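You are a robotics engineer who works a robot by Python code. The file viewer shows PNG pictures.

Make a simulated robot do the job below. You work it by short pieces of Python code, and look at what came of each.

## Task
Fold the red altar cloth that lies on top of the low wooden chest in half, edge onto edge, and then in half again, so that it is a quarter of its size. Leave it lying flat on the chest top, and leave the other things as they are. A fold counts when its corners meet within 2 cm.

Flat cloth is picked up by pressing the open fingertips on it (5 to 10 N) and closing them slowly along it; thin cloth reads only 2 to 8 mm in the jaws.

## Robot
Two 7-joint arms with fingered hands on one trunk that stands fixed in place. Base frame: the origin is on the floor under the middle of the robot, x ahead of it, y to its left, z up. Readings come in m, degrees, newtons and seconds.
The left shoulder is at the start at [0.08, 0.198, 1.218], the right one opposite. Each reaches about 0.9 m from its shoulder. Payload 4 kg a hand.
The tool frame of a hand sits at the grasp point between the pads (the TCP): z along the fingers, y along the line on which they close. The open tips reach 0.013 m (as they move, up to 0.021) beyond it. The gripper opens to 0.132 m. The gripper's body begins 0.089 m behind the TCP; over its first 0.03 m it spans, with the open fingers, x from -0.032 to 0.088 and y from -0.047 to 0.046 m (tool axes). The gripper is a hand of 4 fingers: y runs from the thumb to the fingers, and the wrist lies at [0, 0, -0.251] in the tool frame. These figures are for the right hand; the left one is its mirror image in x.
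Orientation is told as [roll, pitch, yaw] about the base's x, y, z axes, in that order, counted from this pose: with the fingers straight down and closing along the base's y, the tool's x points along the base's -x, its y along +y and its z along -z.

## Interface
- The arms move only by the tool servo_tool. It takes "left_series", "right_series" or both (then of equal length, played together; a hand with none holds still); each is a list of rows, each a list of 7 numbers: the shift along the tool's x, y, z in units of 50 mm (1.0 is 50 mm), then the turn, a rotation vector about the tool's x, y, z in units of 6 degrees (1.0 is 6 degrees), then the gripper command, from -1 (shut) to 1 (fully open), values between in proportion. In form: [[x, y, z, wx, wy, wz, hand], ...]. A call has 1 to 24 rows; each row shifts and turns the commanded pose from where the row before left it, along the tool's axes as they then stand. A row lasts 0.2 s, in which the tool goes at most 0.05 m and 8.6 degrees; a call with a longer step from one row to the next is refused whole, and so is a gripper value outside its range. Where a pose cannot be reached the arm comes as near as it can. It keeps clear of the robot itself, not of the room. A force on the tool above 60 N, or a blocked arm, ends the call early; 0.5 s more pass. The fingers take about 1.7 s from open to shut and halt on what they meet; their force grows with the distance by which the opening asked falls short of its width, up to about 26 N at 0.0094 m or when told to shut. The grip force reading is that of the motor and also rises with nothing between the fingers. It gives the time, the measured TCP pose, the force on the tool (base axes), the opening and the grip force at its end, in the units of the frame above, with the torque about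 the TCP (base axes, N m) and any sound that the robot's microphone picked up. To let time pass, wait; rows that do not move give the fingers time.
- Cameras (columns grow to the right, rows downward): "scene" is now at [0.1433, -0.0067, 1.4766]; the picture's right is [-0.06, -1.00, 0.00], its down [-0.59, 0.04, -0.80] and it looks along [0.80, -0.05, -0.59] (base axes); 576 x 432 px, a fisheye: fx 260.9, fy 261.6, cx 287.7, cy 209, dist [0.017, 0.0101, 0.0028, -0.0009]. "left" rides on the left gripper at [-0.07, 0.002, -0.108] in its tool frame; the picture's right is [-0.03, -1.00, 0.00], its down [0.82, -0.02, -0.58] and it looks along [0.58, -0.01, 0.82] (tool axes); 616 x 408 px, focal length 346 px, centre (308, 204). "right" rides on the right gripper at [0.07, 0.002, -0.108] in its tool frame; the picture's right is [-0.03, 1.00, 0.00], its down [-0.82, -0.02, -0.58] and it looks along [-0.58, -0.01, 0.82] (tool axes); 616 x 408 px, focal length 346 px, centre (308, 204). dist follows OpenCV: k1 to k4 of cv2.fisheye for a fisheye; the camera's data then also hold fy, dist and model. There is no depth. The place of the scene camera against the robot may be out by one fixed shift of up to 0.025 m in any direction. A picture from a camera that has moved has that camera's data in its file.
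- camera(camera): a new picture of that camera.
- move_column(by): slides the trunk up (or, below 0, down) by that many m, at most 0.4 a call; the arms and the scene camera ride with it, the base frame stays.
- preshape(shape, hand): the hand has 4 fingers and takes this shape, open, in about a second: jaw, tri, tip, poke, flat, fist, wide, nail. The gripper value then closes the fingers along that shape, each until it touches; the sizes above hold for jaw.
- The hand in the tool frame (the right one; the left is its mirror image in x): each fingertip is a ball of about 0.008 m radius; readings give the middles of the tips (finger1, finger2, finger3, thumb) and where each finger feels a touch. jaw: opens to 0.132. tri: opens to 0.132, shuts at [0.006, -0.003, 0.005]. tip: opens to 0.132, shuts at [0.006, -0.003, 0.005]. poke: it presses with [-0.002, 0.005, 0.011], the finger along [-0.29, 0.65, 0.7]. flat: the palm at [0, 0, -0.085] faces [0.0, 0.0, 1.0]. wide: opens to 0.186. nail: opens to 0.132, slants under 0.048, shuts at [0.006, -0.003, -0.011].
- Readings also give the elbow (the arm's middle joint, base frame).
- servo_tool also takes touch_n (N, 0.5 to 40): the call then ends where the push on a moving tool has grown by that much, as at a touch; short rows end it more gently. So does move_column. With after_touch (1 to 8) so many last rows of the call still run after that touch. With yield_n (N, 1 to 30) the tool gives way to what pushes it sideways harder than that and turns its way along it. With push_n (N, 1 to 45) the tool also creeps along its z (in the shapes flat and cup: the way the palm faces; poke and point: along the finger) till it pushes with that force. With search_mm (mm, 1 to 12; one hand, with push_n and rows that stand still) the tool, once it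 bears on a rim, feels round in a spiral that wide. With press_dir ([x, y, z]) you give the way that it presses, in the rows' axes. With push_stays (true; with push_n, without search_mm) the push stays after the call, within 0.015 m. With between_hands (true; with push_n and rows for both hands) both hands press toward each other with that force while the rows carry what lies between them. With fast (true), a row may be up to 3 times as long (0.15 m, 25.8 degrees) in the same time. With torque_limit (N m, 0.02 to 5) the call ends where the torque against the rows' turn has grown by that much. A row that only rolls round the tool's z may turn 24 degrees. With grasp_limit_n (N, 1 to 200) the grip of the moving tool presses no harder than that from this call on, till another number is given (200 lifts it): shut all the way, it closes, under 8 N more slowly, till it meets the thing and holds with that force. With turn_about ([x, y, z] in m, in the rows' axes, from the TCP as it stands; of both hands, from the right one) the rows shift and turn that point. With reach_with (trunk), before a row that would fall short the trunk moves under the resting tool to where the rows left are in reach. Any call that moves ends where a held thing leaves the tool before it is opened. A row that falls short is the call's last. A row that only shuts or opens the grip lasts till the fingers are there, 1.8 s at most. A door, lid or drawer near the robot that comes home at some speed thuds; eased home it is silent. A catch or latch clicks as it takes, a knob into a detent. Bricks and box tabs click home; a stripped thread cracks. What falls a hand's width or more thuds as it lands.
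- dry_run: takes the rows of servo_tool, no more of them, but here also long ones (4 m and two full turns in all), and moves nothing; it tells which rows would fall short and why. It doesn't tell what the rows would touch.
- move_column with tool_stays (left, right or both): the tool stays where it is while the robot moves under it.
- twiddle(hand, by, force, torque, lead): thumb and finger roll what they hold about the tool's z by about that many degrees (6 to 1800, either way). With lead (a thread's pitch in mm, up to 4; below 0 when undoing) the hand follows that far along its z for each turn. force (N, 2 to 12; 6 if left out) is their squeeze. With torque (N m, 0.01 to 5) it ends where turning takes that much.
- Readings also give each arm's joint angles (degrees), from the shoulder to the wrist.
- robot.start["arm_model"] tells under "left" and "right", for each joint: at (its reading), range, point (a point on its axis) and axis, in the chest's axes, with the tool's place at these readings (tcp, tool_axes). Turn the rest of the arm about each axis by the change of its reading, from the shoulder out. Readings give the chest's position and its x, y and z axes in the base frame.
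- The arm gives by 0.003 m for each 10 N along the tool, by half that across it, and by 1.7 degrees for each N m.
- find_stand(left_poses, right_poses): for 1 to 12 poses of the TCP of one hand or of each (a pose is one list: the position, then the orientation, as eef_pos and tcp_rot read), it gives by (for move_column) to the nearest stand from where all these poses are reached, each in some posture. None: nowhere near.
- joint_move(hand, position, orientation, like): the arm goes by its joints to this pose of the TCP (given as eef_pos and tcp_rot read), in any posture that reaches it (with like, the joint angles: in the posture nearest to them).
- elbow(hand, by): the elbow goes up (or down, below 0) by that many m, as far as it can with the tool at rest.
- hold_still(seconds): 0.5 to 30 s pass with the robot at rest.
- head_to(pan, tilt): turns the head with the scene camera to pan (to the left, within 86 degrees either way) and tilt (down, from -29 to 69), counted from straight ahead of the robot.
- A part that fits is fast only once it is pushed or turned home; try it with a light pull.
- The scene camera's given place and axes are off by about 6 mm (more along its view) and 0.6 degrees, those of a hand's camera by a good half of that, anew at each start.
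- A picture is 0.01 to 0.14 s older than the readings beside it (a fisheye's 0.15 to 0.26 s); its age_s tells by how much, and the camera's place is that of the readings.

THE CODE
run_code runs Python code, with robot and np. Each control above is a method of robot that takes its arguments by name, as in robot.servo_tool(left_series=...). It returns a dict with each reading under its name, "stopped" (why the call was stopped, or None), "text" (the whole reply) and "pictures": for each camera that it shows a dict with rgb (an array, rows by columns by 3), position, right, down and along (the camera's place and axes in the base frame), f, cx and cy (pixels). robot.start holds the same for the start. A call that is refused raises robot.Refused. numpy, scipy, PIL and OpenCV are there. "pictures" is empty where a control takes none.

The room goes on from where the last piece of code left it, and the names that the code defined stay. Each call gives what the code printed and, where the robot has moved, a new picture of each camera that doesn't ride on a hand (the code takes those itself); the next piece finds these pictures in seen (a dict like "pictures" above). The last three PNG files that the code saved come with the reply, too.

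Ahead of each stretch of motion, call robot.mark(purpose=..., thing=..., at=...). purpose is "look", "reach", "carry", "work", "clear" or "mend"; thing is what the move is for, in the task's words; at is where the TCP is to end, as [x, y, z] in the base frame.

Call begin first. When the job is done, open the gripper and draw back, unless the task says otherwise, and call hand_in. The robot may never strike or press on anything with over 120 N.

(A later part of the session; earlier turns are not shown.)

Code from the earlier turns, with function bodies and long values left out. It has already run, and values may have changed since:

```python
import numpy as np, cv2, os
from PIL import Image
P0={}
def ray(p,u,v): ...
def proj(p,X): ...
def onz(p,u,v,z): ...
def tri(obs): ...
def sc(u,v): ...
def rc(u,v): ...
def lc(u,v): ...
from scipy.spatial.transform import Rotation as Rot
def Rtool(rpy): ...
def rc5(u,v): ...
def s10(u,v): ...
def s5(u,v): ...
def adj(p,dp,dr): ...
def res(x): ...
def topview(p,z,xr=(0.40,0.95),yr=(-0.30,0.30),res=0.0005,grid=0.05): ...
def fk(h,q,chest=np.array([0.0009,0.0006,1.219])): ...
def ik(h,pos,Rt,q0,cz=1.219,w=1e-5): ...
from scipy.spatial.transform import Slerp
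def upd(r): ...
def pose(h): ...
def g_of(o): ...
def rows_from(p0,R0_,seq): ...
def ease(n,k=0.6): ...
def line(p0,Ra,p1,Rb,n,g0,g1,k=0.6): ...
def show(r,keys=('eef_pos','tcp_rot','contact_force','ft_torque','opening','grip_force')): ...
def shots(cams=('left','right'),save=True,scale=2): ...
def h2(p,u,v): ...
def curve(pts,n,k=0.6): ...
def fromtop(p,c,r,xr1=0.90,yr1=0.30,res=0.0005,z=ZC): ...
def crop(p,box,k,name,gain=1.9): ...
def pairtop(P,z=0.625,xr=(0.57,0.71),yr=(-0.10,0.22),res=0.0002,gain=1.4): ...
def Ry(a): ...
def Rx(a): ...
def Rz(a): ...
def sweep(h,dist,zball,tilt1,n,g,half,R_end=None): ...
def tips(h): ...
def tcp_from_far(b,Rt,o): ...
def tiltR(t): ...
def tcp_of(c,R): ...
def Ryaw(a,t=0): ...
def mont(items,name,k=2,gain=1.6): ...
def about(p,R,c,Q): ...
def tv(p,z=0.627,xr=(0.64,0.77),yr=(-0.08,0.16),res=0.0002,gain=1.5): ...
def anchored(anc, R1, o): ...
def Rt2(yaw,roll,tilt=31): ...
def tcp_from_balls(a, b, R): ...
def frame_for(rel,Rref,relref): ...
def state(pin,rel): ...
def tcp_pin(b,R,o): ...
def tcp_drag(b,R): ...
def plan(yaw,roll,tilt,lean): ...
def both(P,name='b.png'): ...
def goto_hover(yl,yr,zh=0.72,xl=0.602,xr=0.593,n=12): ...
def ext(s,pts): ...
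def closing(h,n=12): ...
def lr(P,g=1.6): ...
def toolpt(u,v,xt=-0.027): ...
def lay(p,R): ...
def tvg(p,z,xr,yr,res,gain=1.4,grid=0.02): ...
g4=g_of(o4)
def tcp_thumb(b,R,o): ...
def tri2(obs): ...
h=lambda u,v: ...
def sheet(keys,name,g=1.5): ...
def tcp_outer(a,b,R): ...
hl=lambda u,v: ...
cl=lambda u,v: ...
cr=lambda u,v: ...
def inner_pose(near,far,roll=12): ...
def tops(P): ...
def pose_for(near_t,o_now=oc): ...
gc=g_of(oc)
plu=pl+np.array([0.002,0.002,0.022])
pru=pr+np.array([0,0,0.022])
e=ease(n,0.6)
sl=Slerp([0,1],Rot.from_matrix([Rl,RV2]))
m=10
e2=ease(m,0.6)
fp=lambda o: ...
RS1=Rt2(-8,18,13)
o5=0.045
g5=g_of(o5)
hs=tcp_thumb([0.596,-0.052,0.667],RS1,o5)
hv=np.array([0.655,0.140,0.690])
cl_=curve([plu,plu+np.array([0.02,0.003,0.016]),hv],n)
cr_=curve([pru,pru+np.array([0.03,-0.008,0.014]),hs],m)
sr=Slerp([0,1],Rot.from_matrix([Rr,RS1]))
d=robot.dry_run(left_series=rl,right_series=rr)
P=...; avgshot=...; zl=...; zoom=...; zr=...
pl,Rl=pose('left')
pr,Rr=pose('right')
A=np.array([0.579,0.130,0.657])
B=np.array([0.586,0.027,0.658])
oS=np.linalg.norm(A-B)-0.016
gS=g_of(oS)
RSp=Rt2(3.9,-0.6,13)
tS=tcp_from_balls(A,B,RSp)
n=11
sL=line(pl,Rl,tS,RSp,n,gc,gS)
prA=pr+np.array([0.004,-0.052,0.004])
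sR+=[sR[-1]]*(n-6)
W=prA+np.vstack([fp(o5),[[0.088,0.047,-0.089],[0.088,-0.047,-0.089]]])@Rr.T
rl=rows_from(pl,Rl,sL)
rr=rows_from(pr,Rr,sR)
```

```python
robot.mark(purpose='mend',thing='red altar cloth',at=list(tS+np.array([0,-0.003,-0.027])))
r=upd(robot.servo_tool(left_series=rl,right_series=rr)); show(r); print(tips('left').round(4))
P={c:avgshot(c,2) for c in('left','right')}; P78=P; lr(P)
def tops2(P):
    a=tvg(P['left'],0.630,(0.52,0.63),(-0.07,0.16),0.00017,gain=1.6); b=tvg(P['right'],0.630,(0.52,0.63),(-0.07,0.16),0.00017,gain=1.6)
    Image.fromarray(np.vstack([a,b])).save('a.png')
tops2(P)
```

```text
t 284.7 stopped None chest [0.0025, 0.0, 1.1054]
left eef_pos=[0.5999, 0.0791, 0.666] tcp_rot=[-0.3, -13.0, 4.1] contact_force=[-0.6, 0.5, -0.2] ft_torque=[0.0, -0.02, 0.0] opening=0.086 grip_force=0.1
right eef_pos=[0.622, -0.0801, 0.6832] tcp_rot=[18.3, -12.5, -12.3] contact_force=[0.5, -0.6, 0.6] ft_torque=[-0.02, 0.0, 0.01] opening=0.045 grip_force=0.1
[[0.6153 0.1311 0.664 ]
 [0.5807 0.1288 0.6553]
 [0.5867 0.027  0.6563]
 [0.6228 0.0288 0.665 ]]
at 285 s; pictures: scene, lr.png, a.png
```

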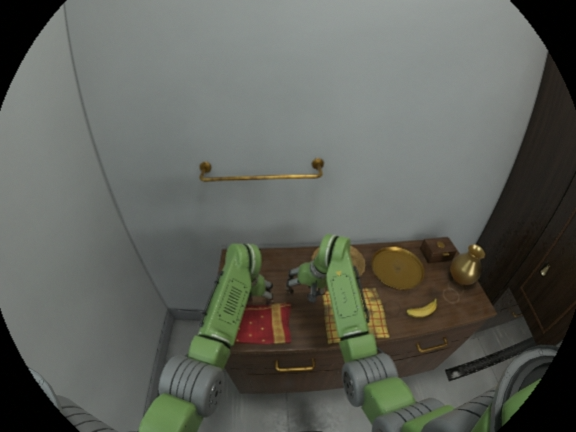

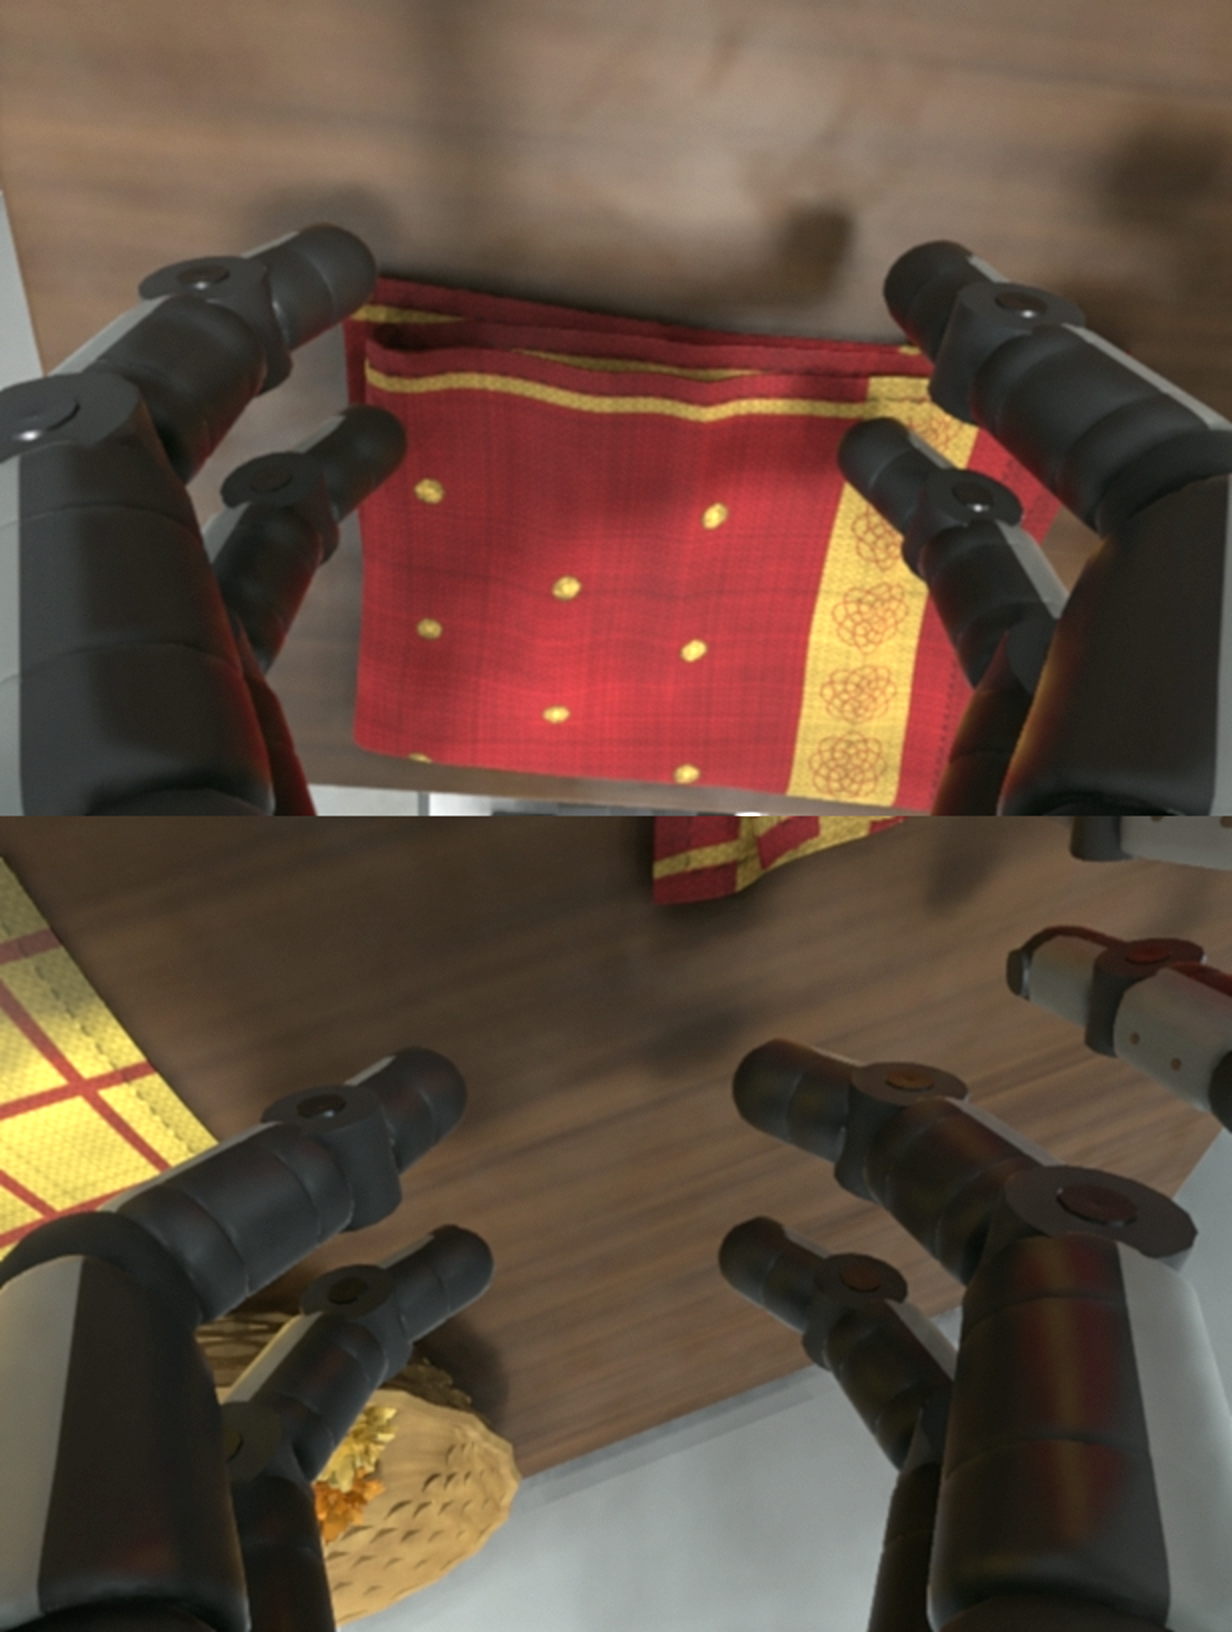

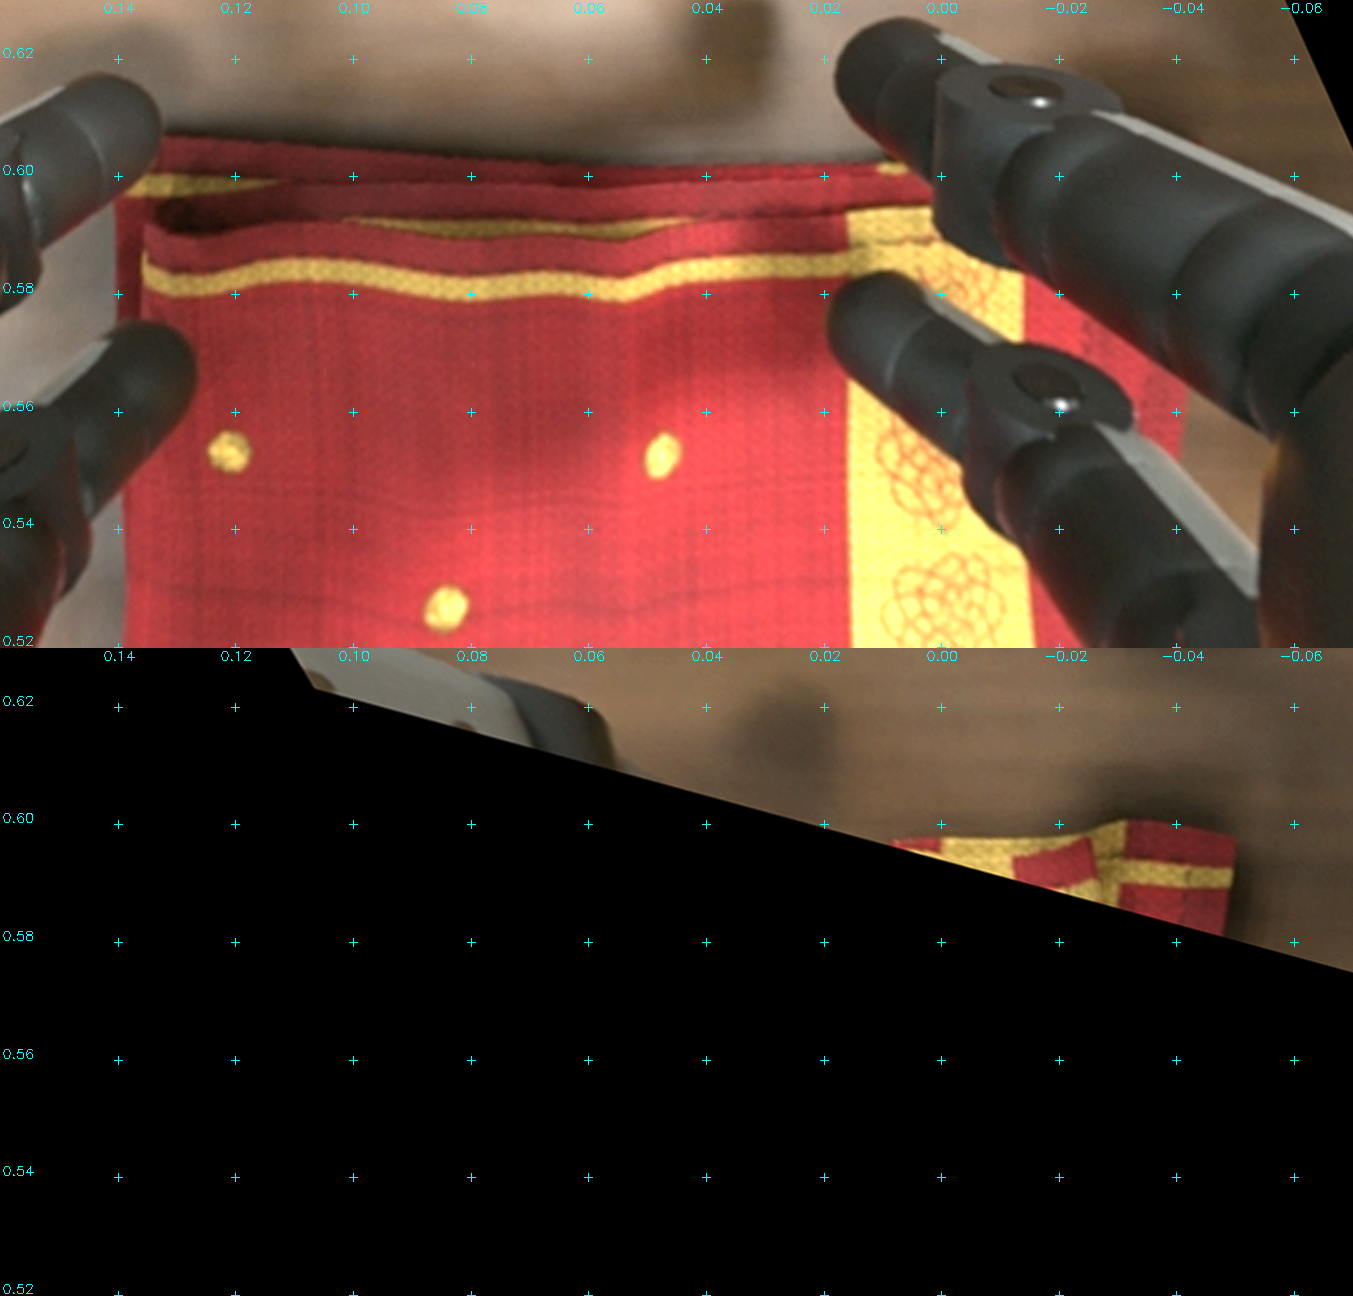

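```python
pl,Rl=pose('left')
tl=pl+np.array([-0.001,-0.0005,-0.0258])
sL=[(q,Rl,gS) for q in curve([pl,pl+np.array([-0.001,0.003,-0.011]),pl+np.array([-0.001,0.002,-0.018]),tl],6)]; sL+=[sL[-1]]*2
robot.mark(purpose='work',thing='red altar cloth',at=list(tl+np.array([0,-0.006,0])))
r=upd(robot.servo_tool(left_series=rows_from(pl,Rl,sL))); show(r); print(r.get('left_mean force'),r.get('left_touch')); print(tips('left').round(4))
P={c:avgshot(c,2) for c in('left','right')}; P79=P; tops2(P)
```

```text
t 286.5 stopped None chest [0.0022, 0.0001, 1.1054]
left eef_pos=[0.6001, 0.0796, 0.6411] tcp_rot=[-0.4, -12.9, 4.4] contact_force=[-0.8, 0.7, 2.3] ft_torque=[0.01, 0.04, 0.0] opening=0.087 grip_force=0.0
right eef_pos=[0.6217, -0.08, 0.6832] tcp_rot=[18.3, -12.5, -12.3] contact_force=[-0.2, 0.0, 0.4] ft_torque=[-0.04, 0.0, 0.02] opening=0.045 grip_force=0.1
[-0.51, 0.55, 2.88] None
[[0.6152 0.1317 0.6389]
 [0.5806 0.1307 0.6323]
 [0.5876 0.0278 0.6319]
 [0.6232 0.0294 0.6401]]
at 287 s; pictures: scene, a.png
```

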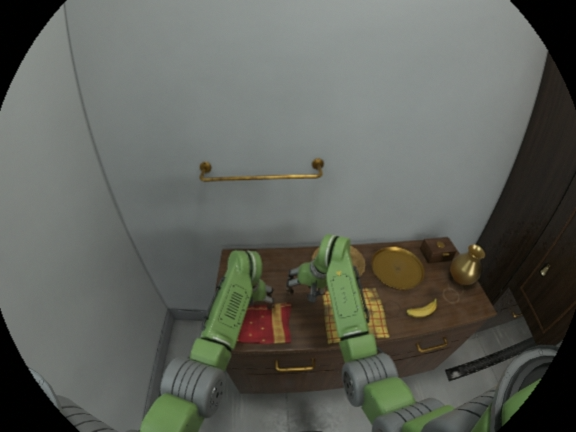

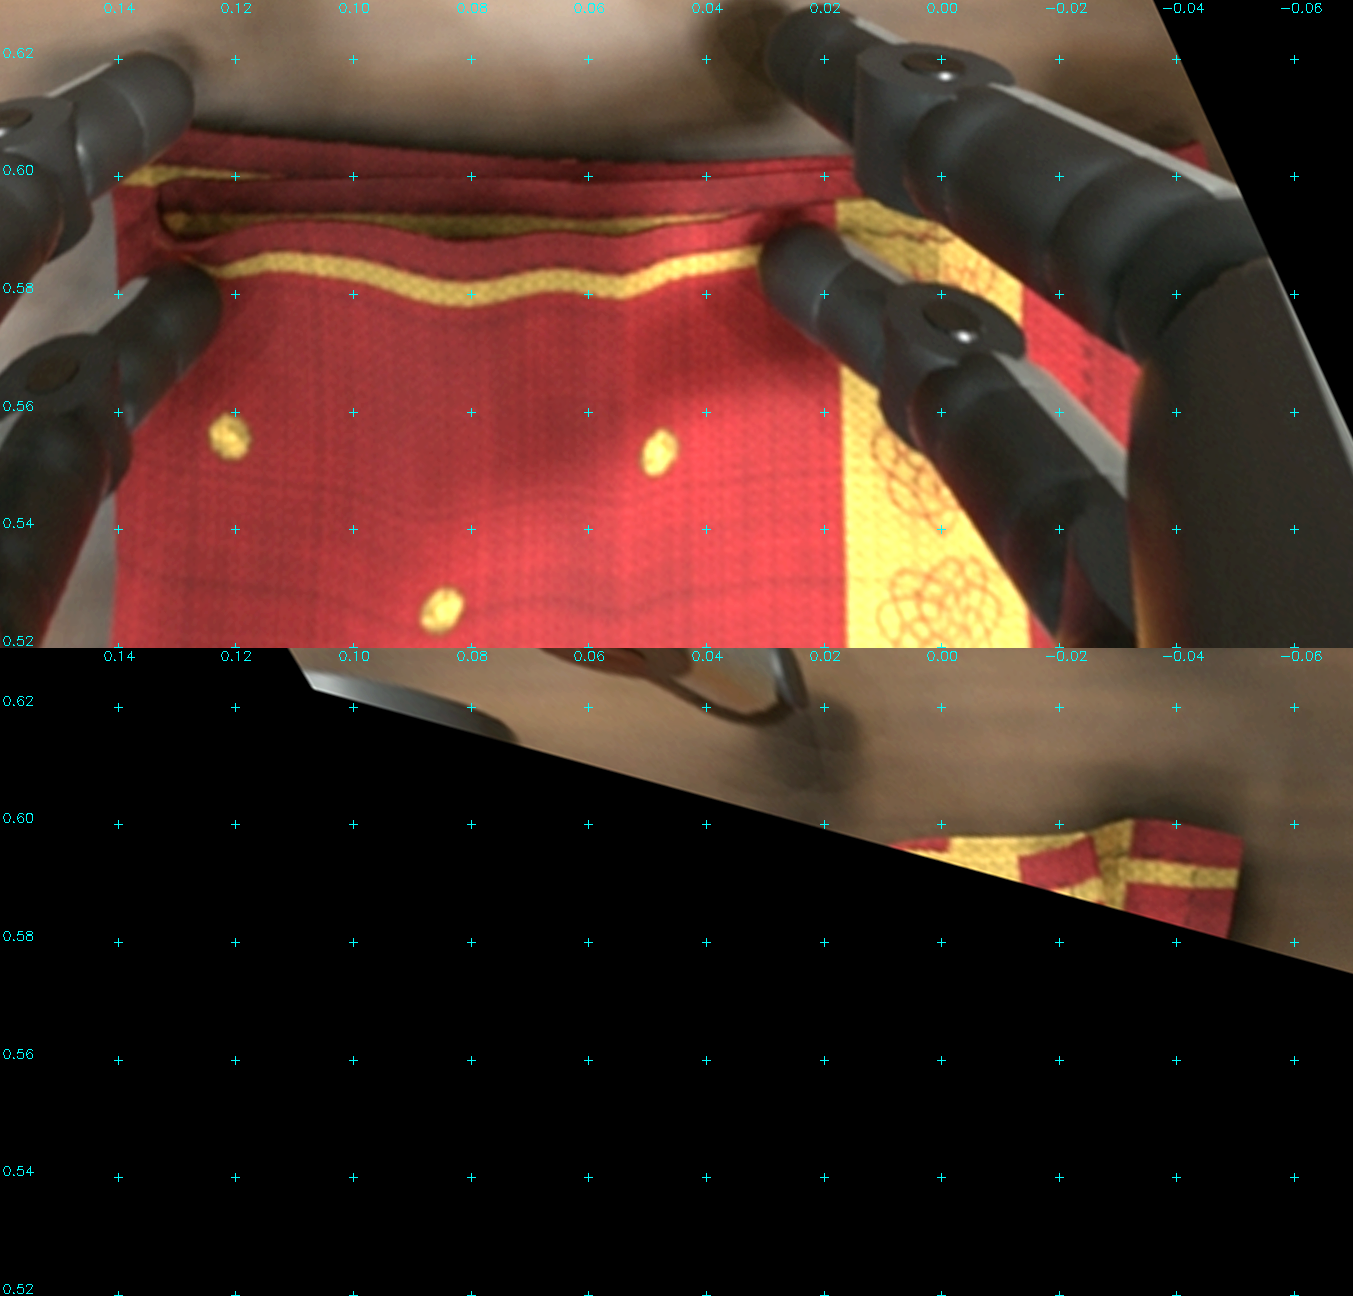

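```python
pl,Rl=pose('left'); T=tips('left')
p0,R0_=about(pl,Rl,T[2],Rz(4)@Rx(-1.0)@Rz(-4)); p0=p0+np.array([0,-0.0005,-0.0002])
do=0.012
p1=p0+R0_@np.array([0,-do/2,0])
sL=line(pl,Rl,p0,R0_,2,gS,gS)+line(p0,R0_,p1,R0_,6,gS,g_of(oS+do)); sL+=[sL[-1]]*2
r=upd(robot.servo_tool(left_series=rows_from(pl,Rl,sL))); show(r); print(r.get('left_mean force'),r.get('left_touch')); print(tips('left').round(4))
P={c:avgshot(c,2) for c in('left','right')}; P80=P; tops2(P)
```

```text
t 288.9 stopped None chest [0.002, -0.0002, 1.1054]
left eef_pos=[0.5997, 0.0717, 0.6416] tcp_rot=[-1.3, -13.0, 4.5] contact_force=[0.0, -0.7, 5.2] ft_torque=[0.21, 0.11, 0.06] opening=0.101 grip_force=0.0
right eef_pos=[0.6215, -0.0801, 0.6835] tcp_rot=[18.3, -12.5, -12.3] contact_force=[-0.5, 0.1, 0.4] ft_torque=[0.01, -0.02, -0.02] opening=0.045 grip_force=0.0
[-0.3, -0.86, 4.78] None
[[0.6143 0.13   0.6392]
 [0.579  0.1294 0.631 ]
 [0.5878 0.0132 0.6338]
 [0.6239 0.0168 0.6416]]
at 289 s; pictures: scene, a.png
```

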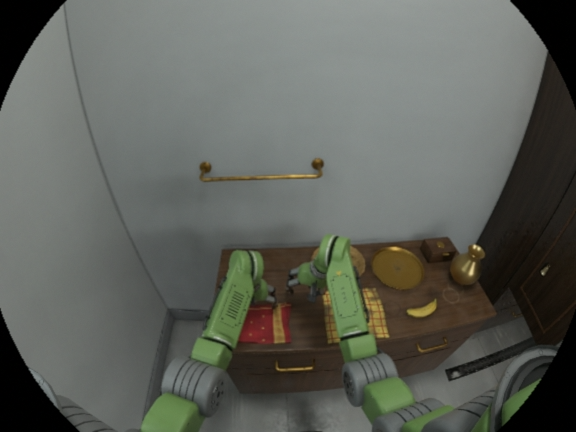

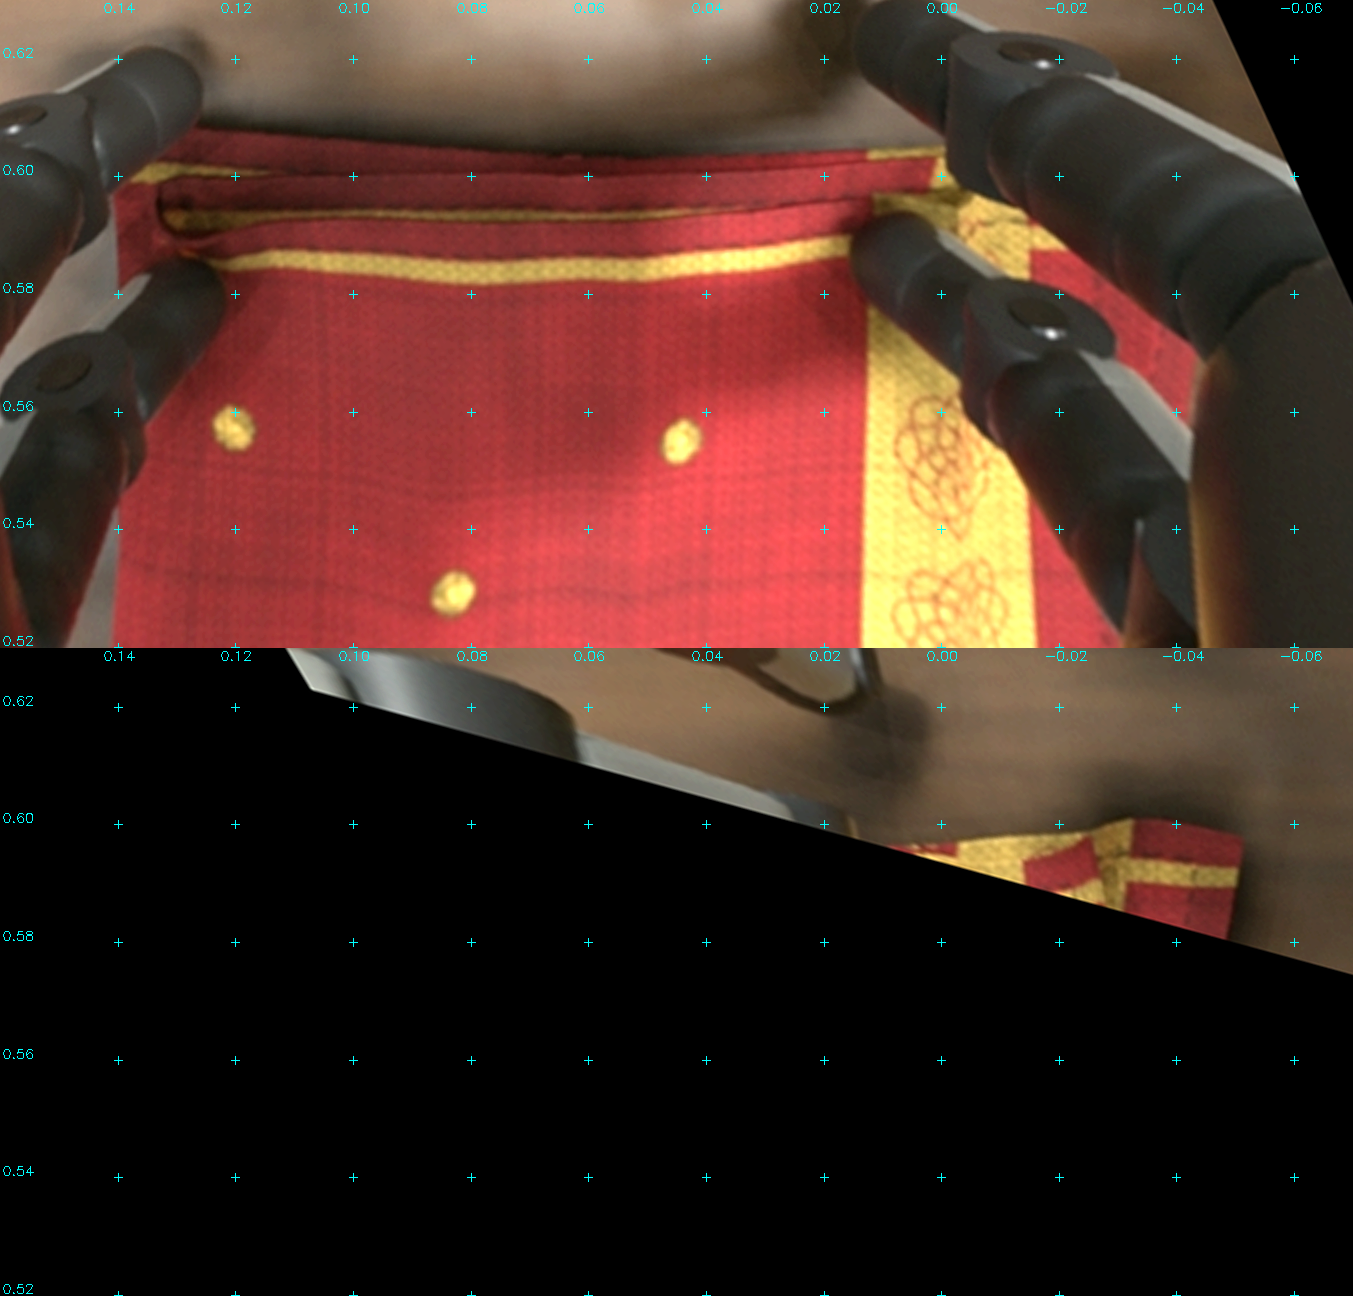

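```python
pl,Rl=pose('left'); T=tips('left')
oS2=0.113; gS2=g_of(oS2)
RS2=Rt2(4.5,-0.5,13)
A=np.array([0.578,0.110,0.649]); B=A+RS2@np.array([0,-(oS2+0.016),0]); print(B)
t2=tcp_from_balls(A,B,RS2)+np.array([0,0,0.002])
n=7; pts=curve([pl,pl+np.array([0,0.0,0.016]),(pl+t2)/2+np.array([0,0,0.016]),t2],n); e=ease(n,0.6); sl=Slerp([0,1],Rot.from_matrix([Rl,RS2]))
sL=[(pts[i],sl(min(e[i],1)).as_matrix(),g_of(oS+do+(oS2-oS-do)*max(0,(e[i]-0.3)/0.7))) for i in range(n)]
pr,Rr=pose('right'); prB=pr+np.array([-0.018,-0.022,0.006])
sR=line(pr,Rr,prB,Rr,n,g5,g5)
for a,b in zip(sL+[(t2+np.array([0,-0.007,-0.02]),RS2,1)],sR+sR[-1:]):
    A_=a[0]+fp((a[2]+1)*0.066)@a[1].T; B_=b[0]+fp((b[2]+1)*0.066)@b[1].T
    print(round(np.linalg.norm(A_[:,None]-B_[None],axis=2).min(),3),end=' ')
rl=rows_from(pl,Rl,sL); rr=rows_from(pr,Rr,sR)
d=robot.dry_run(left_series=rl,right_series=rr); print(d['text'][:30])
if d['text'].startswith('every'):
    r=upd(robot.servo_tool(left_series=rl,right_series=rr)); show(r); print(tips('left').round(4))
    P={c:avgshot(c,2) for c in('left','right')}; P81=P; tops2(P); lr(P)
```

```text
[ 0.5881 -0.0186  0.6501]
0.051 0.051 0.05 0.043 0.037 0.033 0.031 0.021 every row is in reach
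left fin
t 290.9 stopped None chest [0.0025, -0.0001, 1.1054]
left eef_pos=[0.5995, 0.0474, 0.658] tcp_rot=[-1.1, -12.9, 4.6] contact_force=[-0.2, 0.5, -0.6] ft_torque=[0.0, -0.01, 0.02] opening=0.1111 grip_force=0.0
right eef_pos=[0.6028, -0.1031, 0.6929] tcp_rot=[18.3, -12.5, -12.4] contact_force=[0.5, 0.1, -0.5] ft_torque=[0.0, 0.01, 0.0] opening=0.045 grip_force=0.1
[[ 0.6125  0.1128  0.6561]
 [ 0.5785  0.1106  0.6483]
 [ 0.5878 -0.0192  0.6503]
 [ 0.6236 -0.0161  0.6585]]
at 291 s; pictures: scene, a.png, lr.png
```

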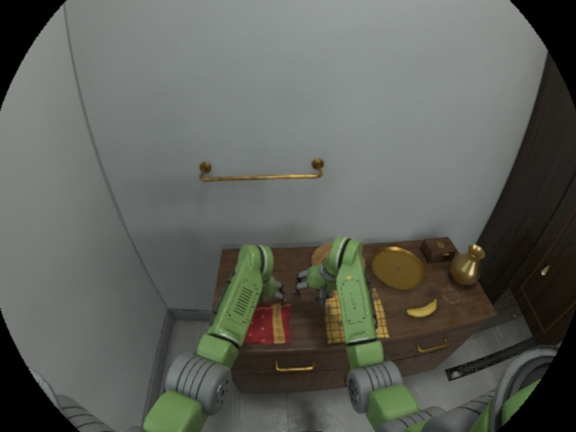

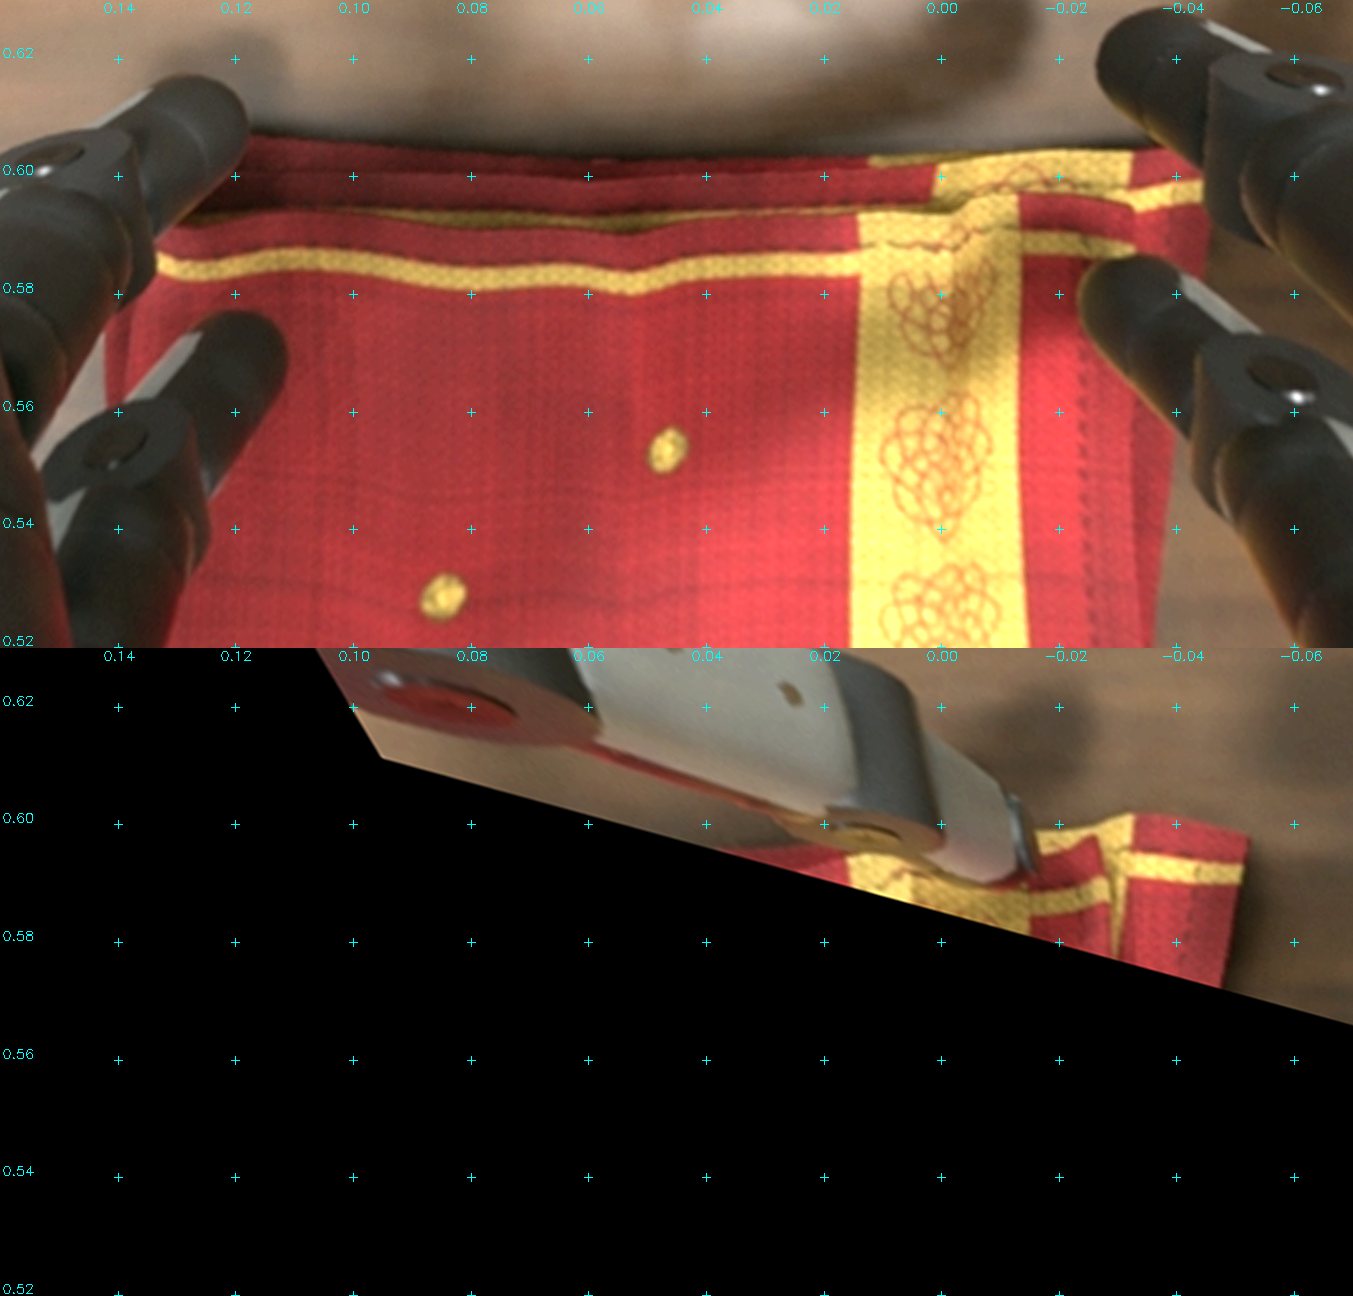

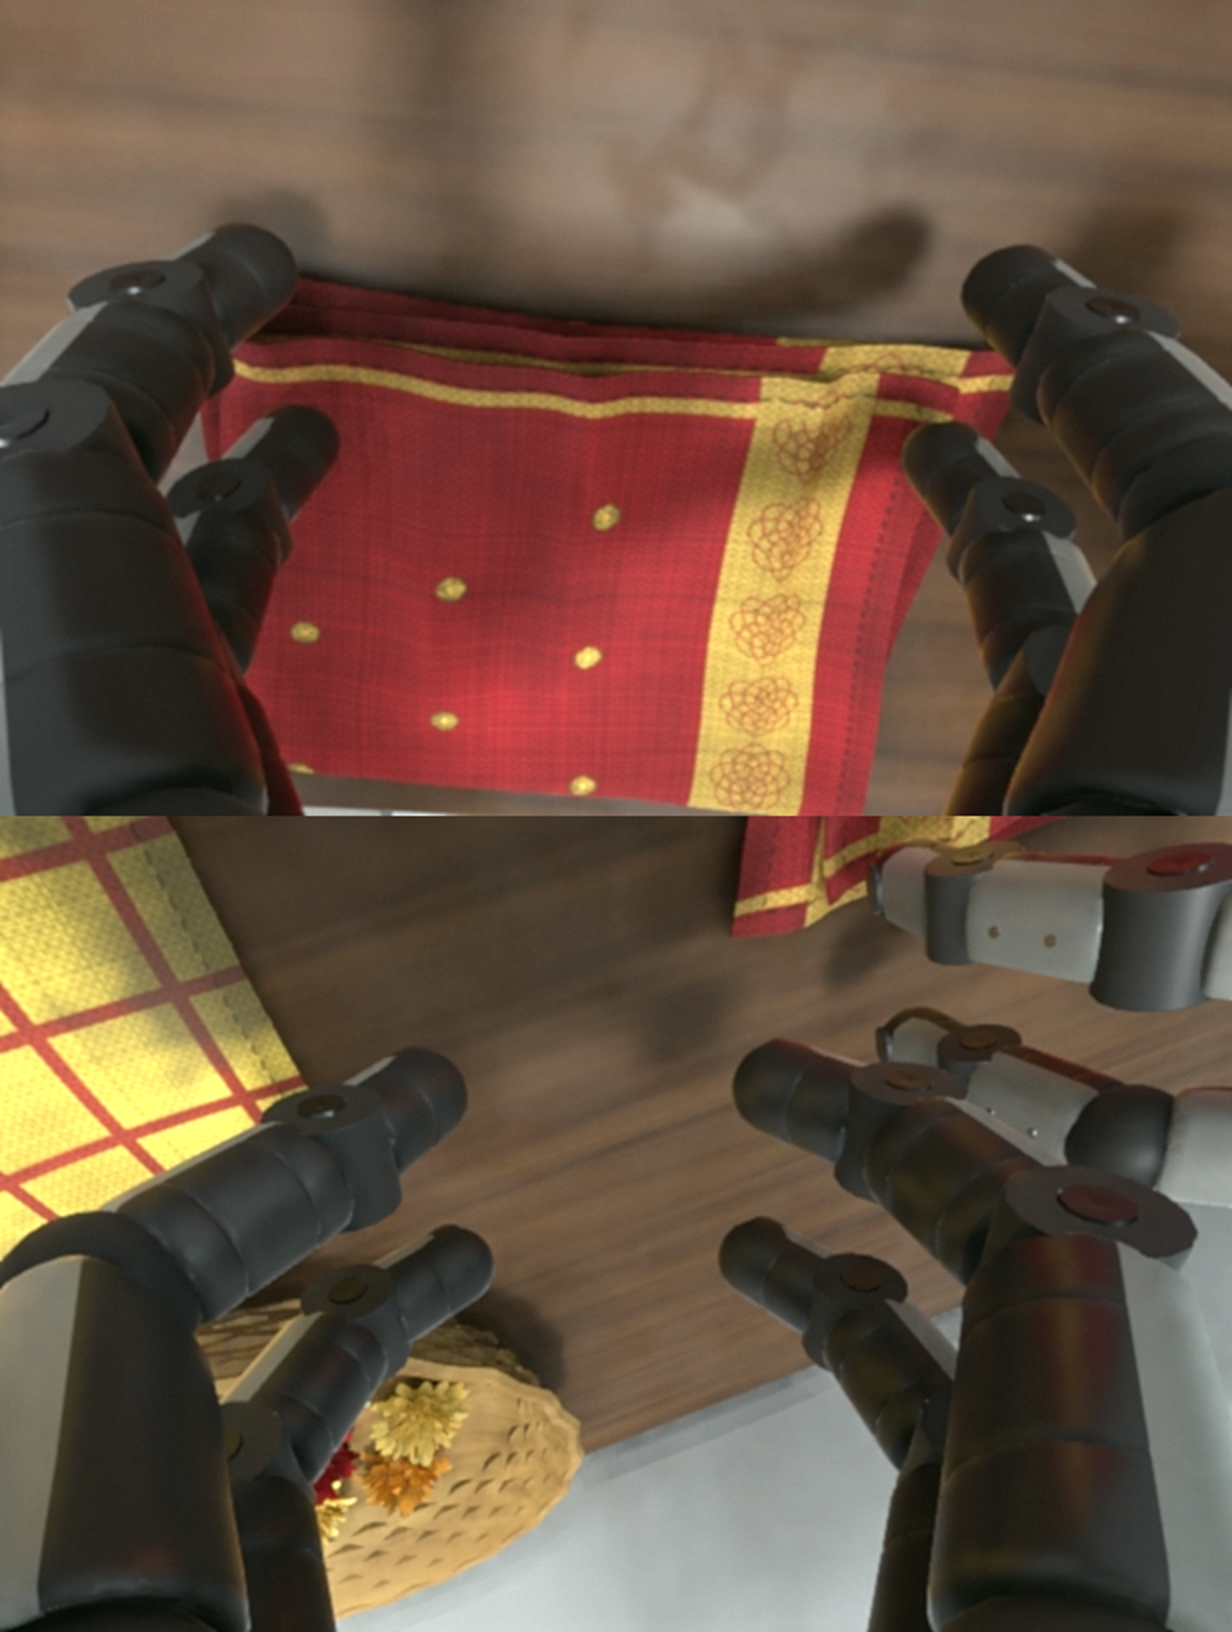

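```python
pl,Rl=pose('left'); T=tips('left'); pr,Rr=pose('right')
p0,R0_=about(pl,Rl,T[1],Rz(4.5)@Rx(0.45)@Rz(-4.5)); p0=p0+np.array([0,0,-0.0193])
do=0.014; p1=p0+R0_@np.array([0,-do/2,0])
sL=line(pl,Rl,p0,R0_,5,gS2,gS2)+[(p0,R0_,gS2)]*2
sR=line(pr,Rr,pr+np.array([0,-0.024,0.006]),Rr,5,g5,g5); sR+=[sR[-1]]*2
r=upd(robot.servo_tool(left_series=rows_from(pl,Rl,sL),right_series=rows_from(pr,Rr,sR))); show(r); print(r.get('left_mean force')); print(tips('left').round(4))
P={c:avgshot(c,2) for c in('left','right')}; P82=P; tops2(P)
```

```text
t 292.7 stopped None chest [0.002, -0.0002, 1.1054]
left eef_pos=[0.6005, 0.0467, 0.6405] tcp_rot=[-0.5, -13.0, 4.5] contact_force=[0.5, -0.2, 3.4] ft_torque=[0.09, 0.06, -0.05] opening=0.1131 grip_force=0.0
right eef_pos=[0.6032, -0.1267, 0.6975] tcp_rot=[18.3, -12.5, -12.3] contact_force=[-0.8, -0.6, 0.5] ft_torque=[0.0, -0.04, 0.01] opening=0.045 grip_force=0.0
[-0.31, 0.53, 3.41]
[[ 0.6135  0.1121  0.6393]
 [ 0.5795  0.11    0.6314]
 [ 0.5889 -0.0199  0.6321]
 [ 0.6247 -0.0167  0.6404]]
at 293 s; pictures: scene, a.png
```

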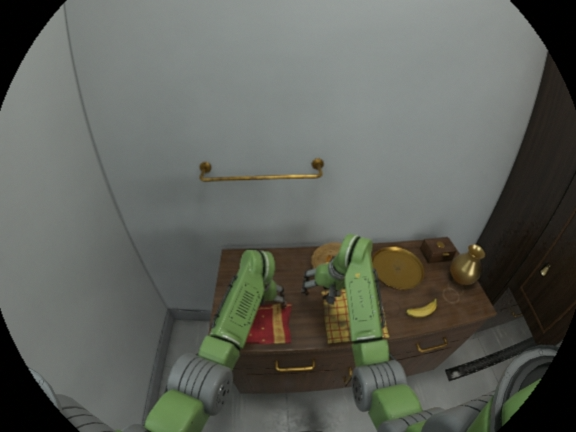

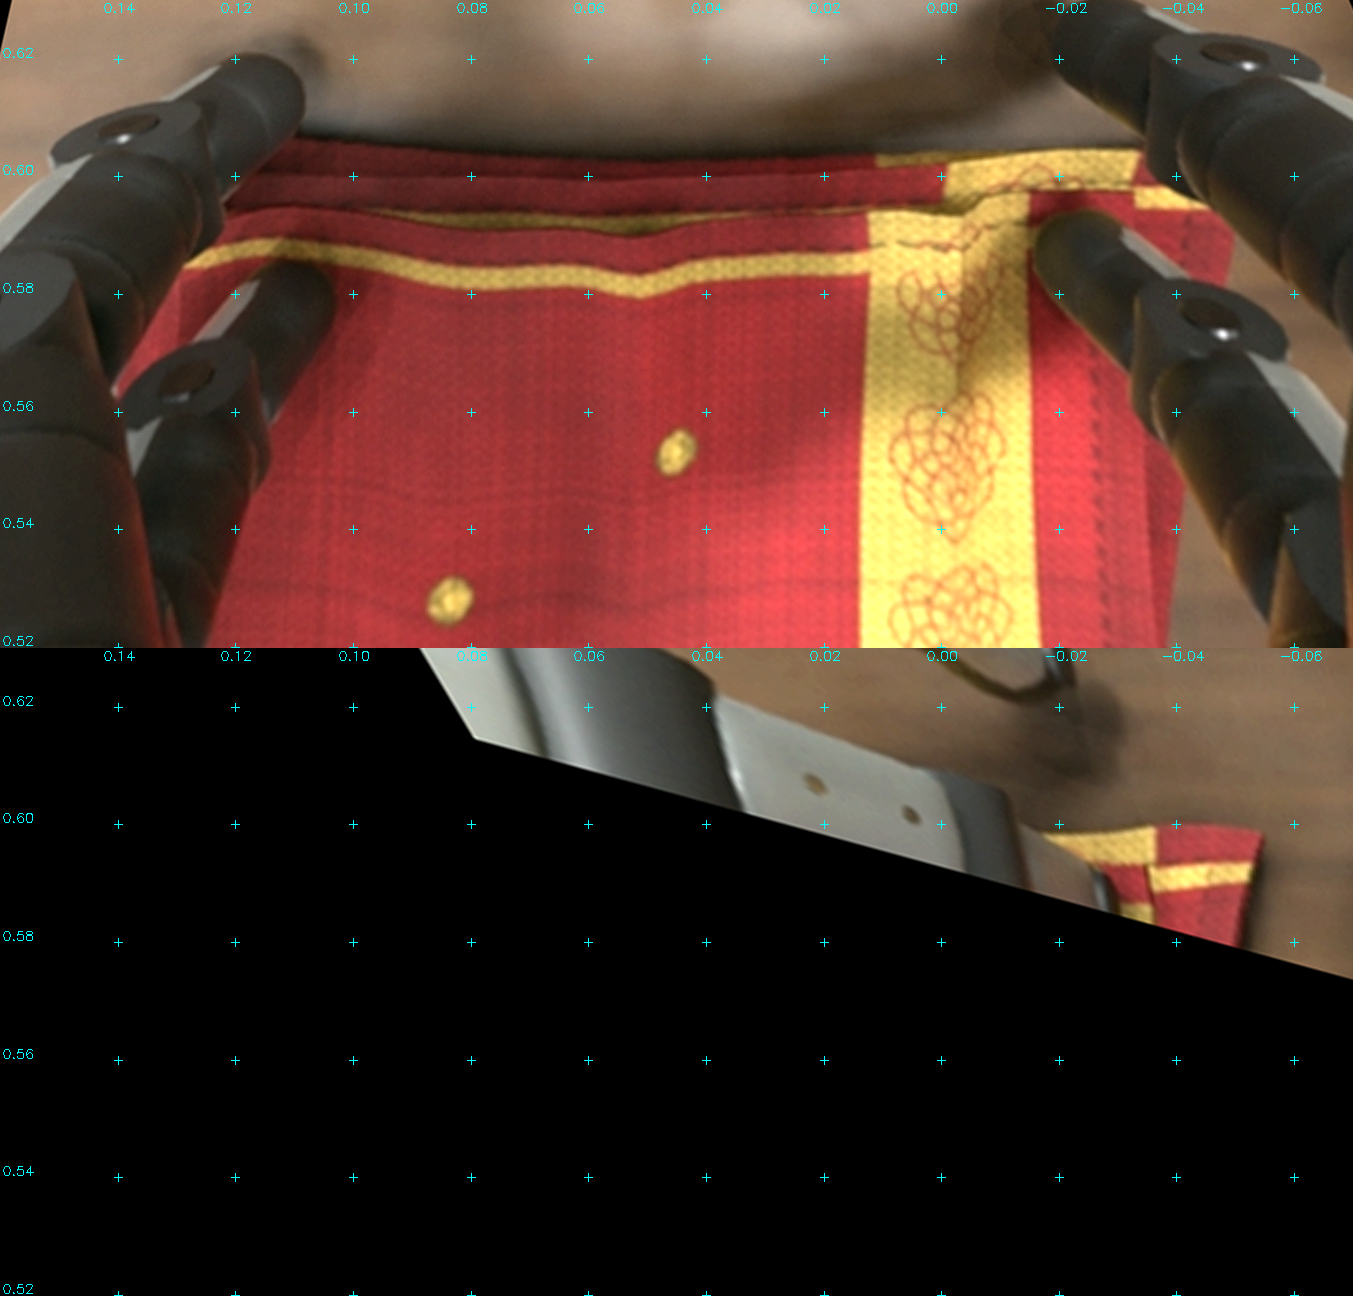

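```python
pl,Rl=pose('left')
p0=pl+np.array([0,0,-0.0012]); do=0.013; p1=p0+Rl@np.array([0,-do/2,0])
sL=[(p0,Rl,gS2)]+line(p0,Rl,p1,Rl,6,gS2,g_of(oS2+do)); sL+=[sL[-1]]*2
r=upd(robot.servo_tool(left_series=rows_from(pl,Rl,sL))); show(r); print(r.get('left_mean force')); print(tips('left').round(4))
P={c:avgshot(c,3) for c in('left','right')}; P83=P; tops2(P)
zl=zoom(P['left'],[0.595,-0.03,0.63],60,10,'b.png'); zr=zoom(P['right'],[0.595,-0.035,0.63],55,11,'c.png')
```

```text
t 295.0 stopped None chest [0.0021, -0.0004, 1.1054]
left eef_pos=[0.5995, 0.0411, 0.6404] tcp_rot=[-0.4, -13.1, 4.4] contact_force=[-0.6, -1.7, 3.4] ft_torque=[0.09, 0.05, -0.01] opening=0.1269 grip_force=0.0
right eef_pos=[0.6048, -0.1261, 0.6974] tcp_rot=[18.3, -12.5, -12.3] contact_force=[0.3, 0.6, 0.4] ft_torque=[-0.03, -0.01, -0.01] opening=0.045 grip_force=0.0
[0.15, -1.37, 3.24]
[[ 0.6122  0.1134  0.6387]
 [ 0.5771  0.1126  0.6314]
 [ 0.5891 -0.0335  0.6316]
 [ 0.6243 -0.0283  0.6406]]
at 295 s; pictures: scene, a.png, b.png, c.png
```

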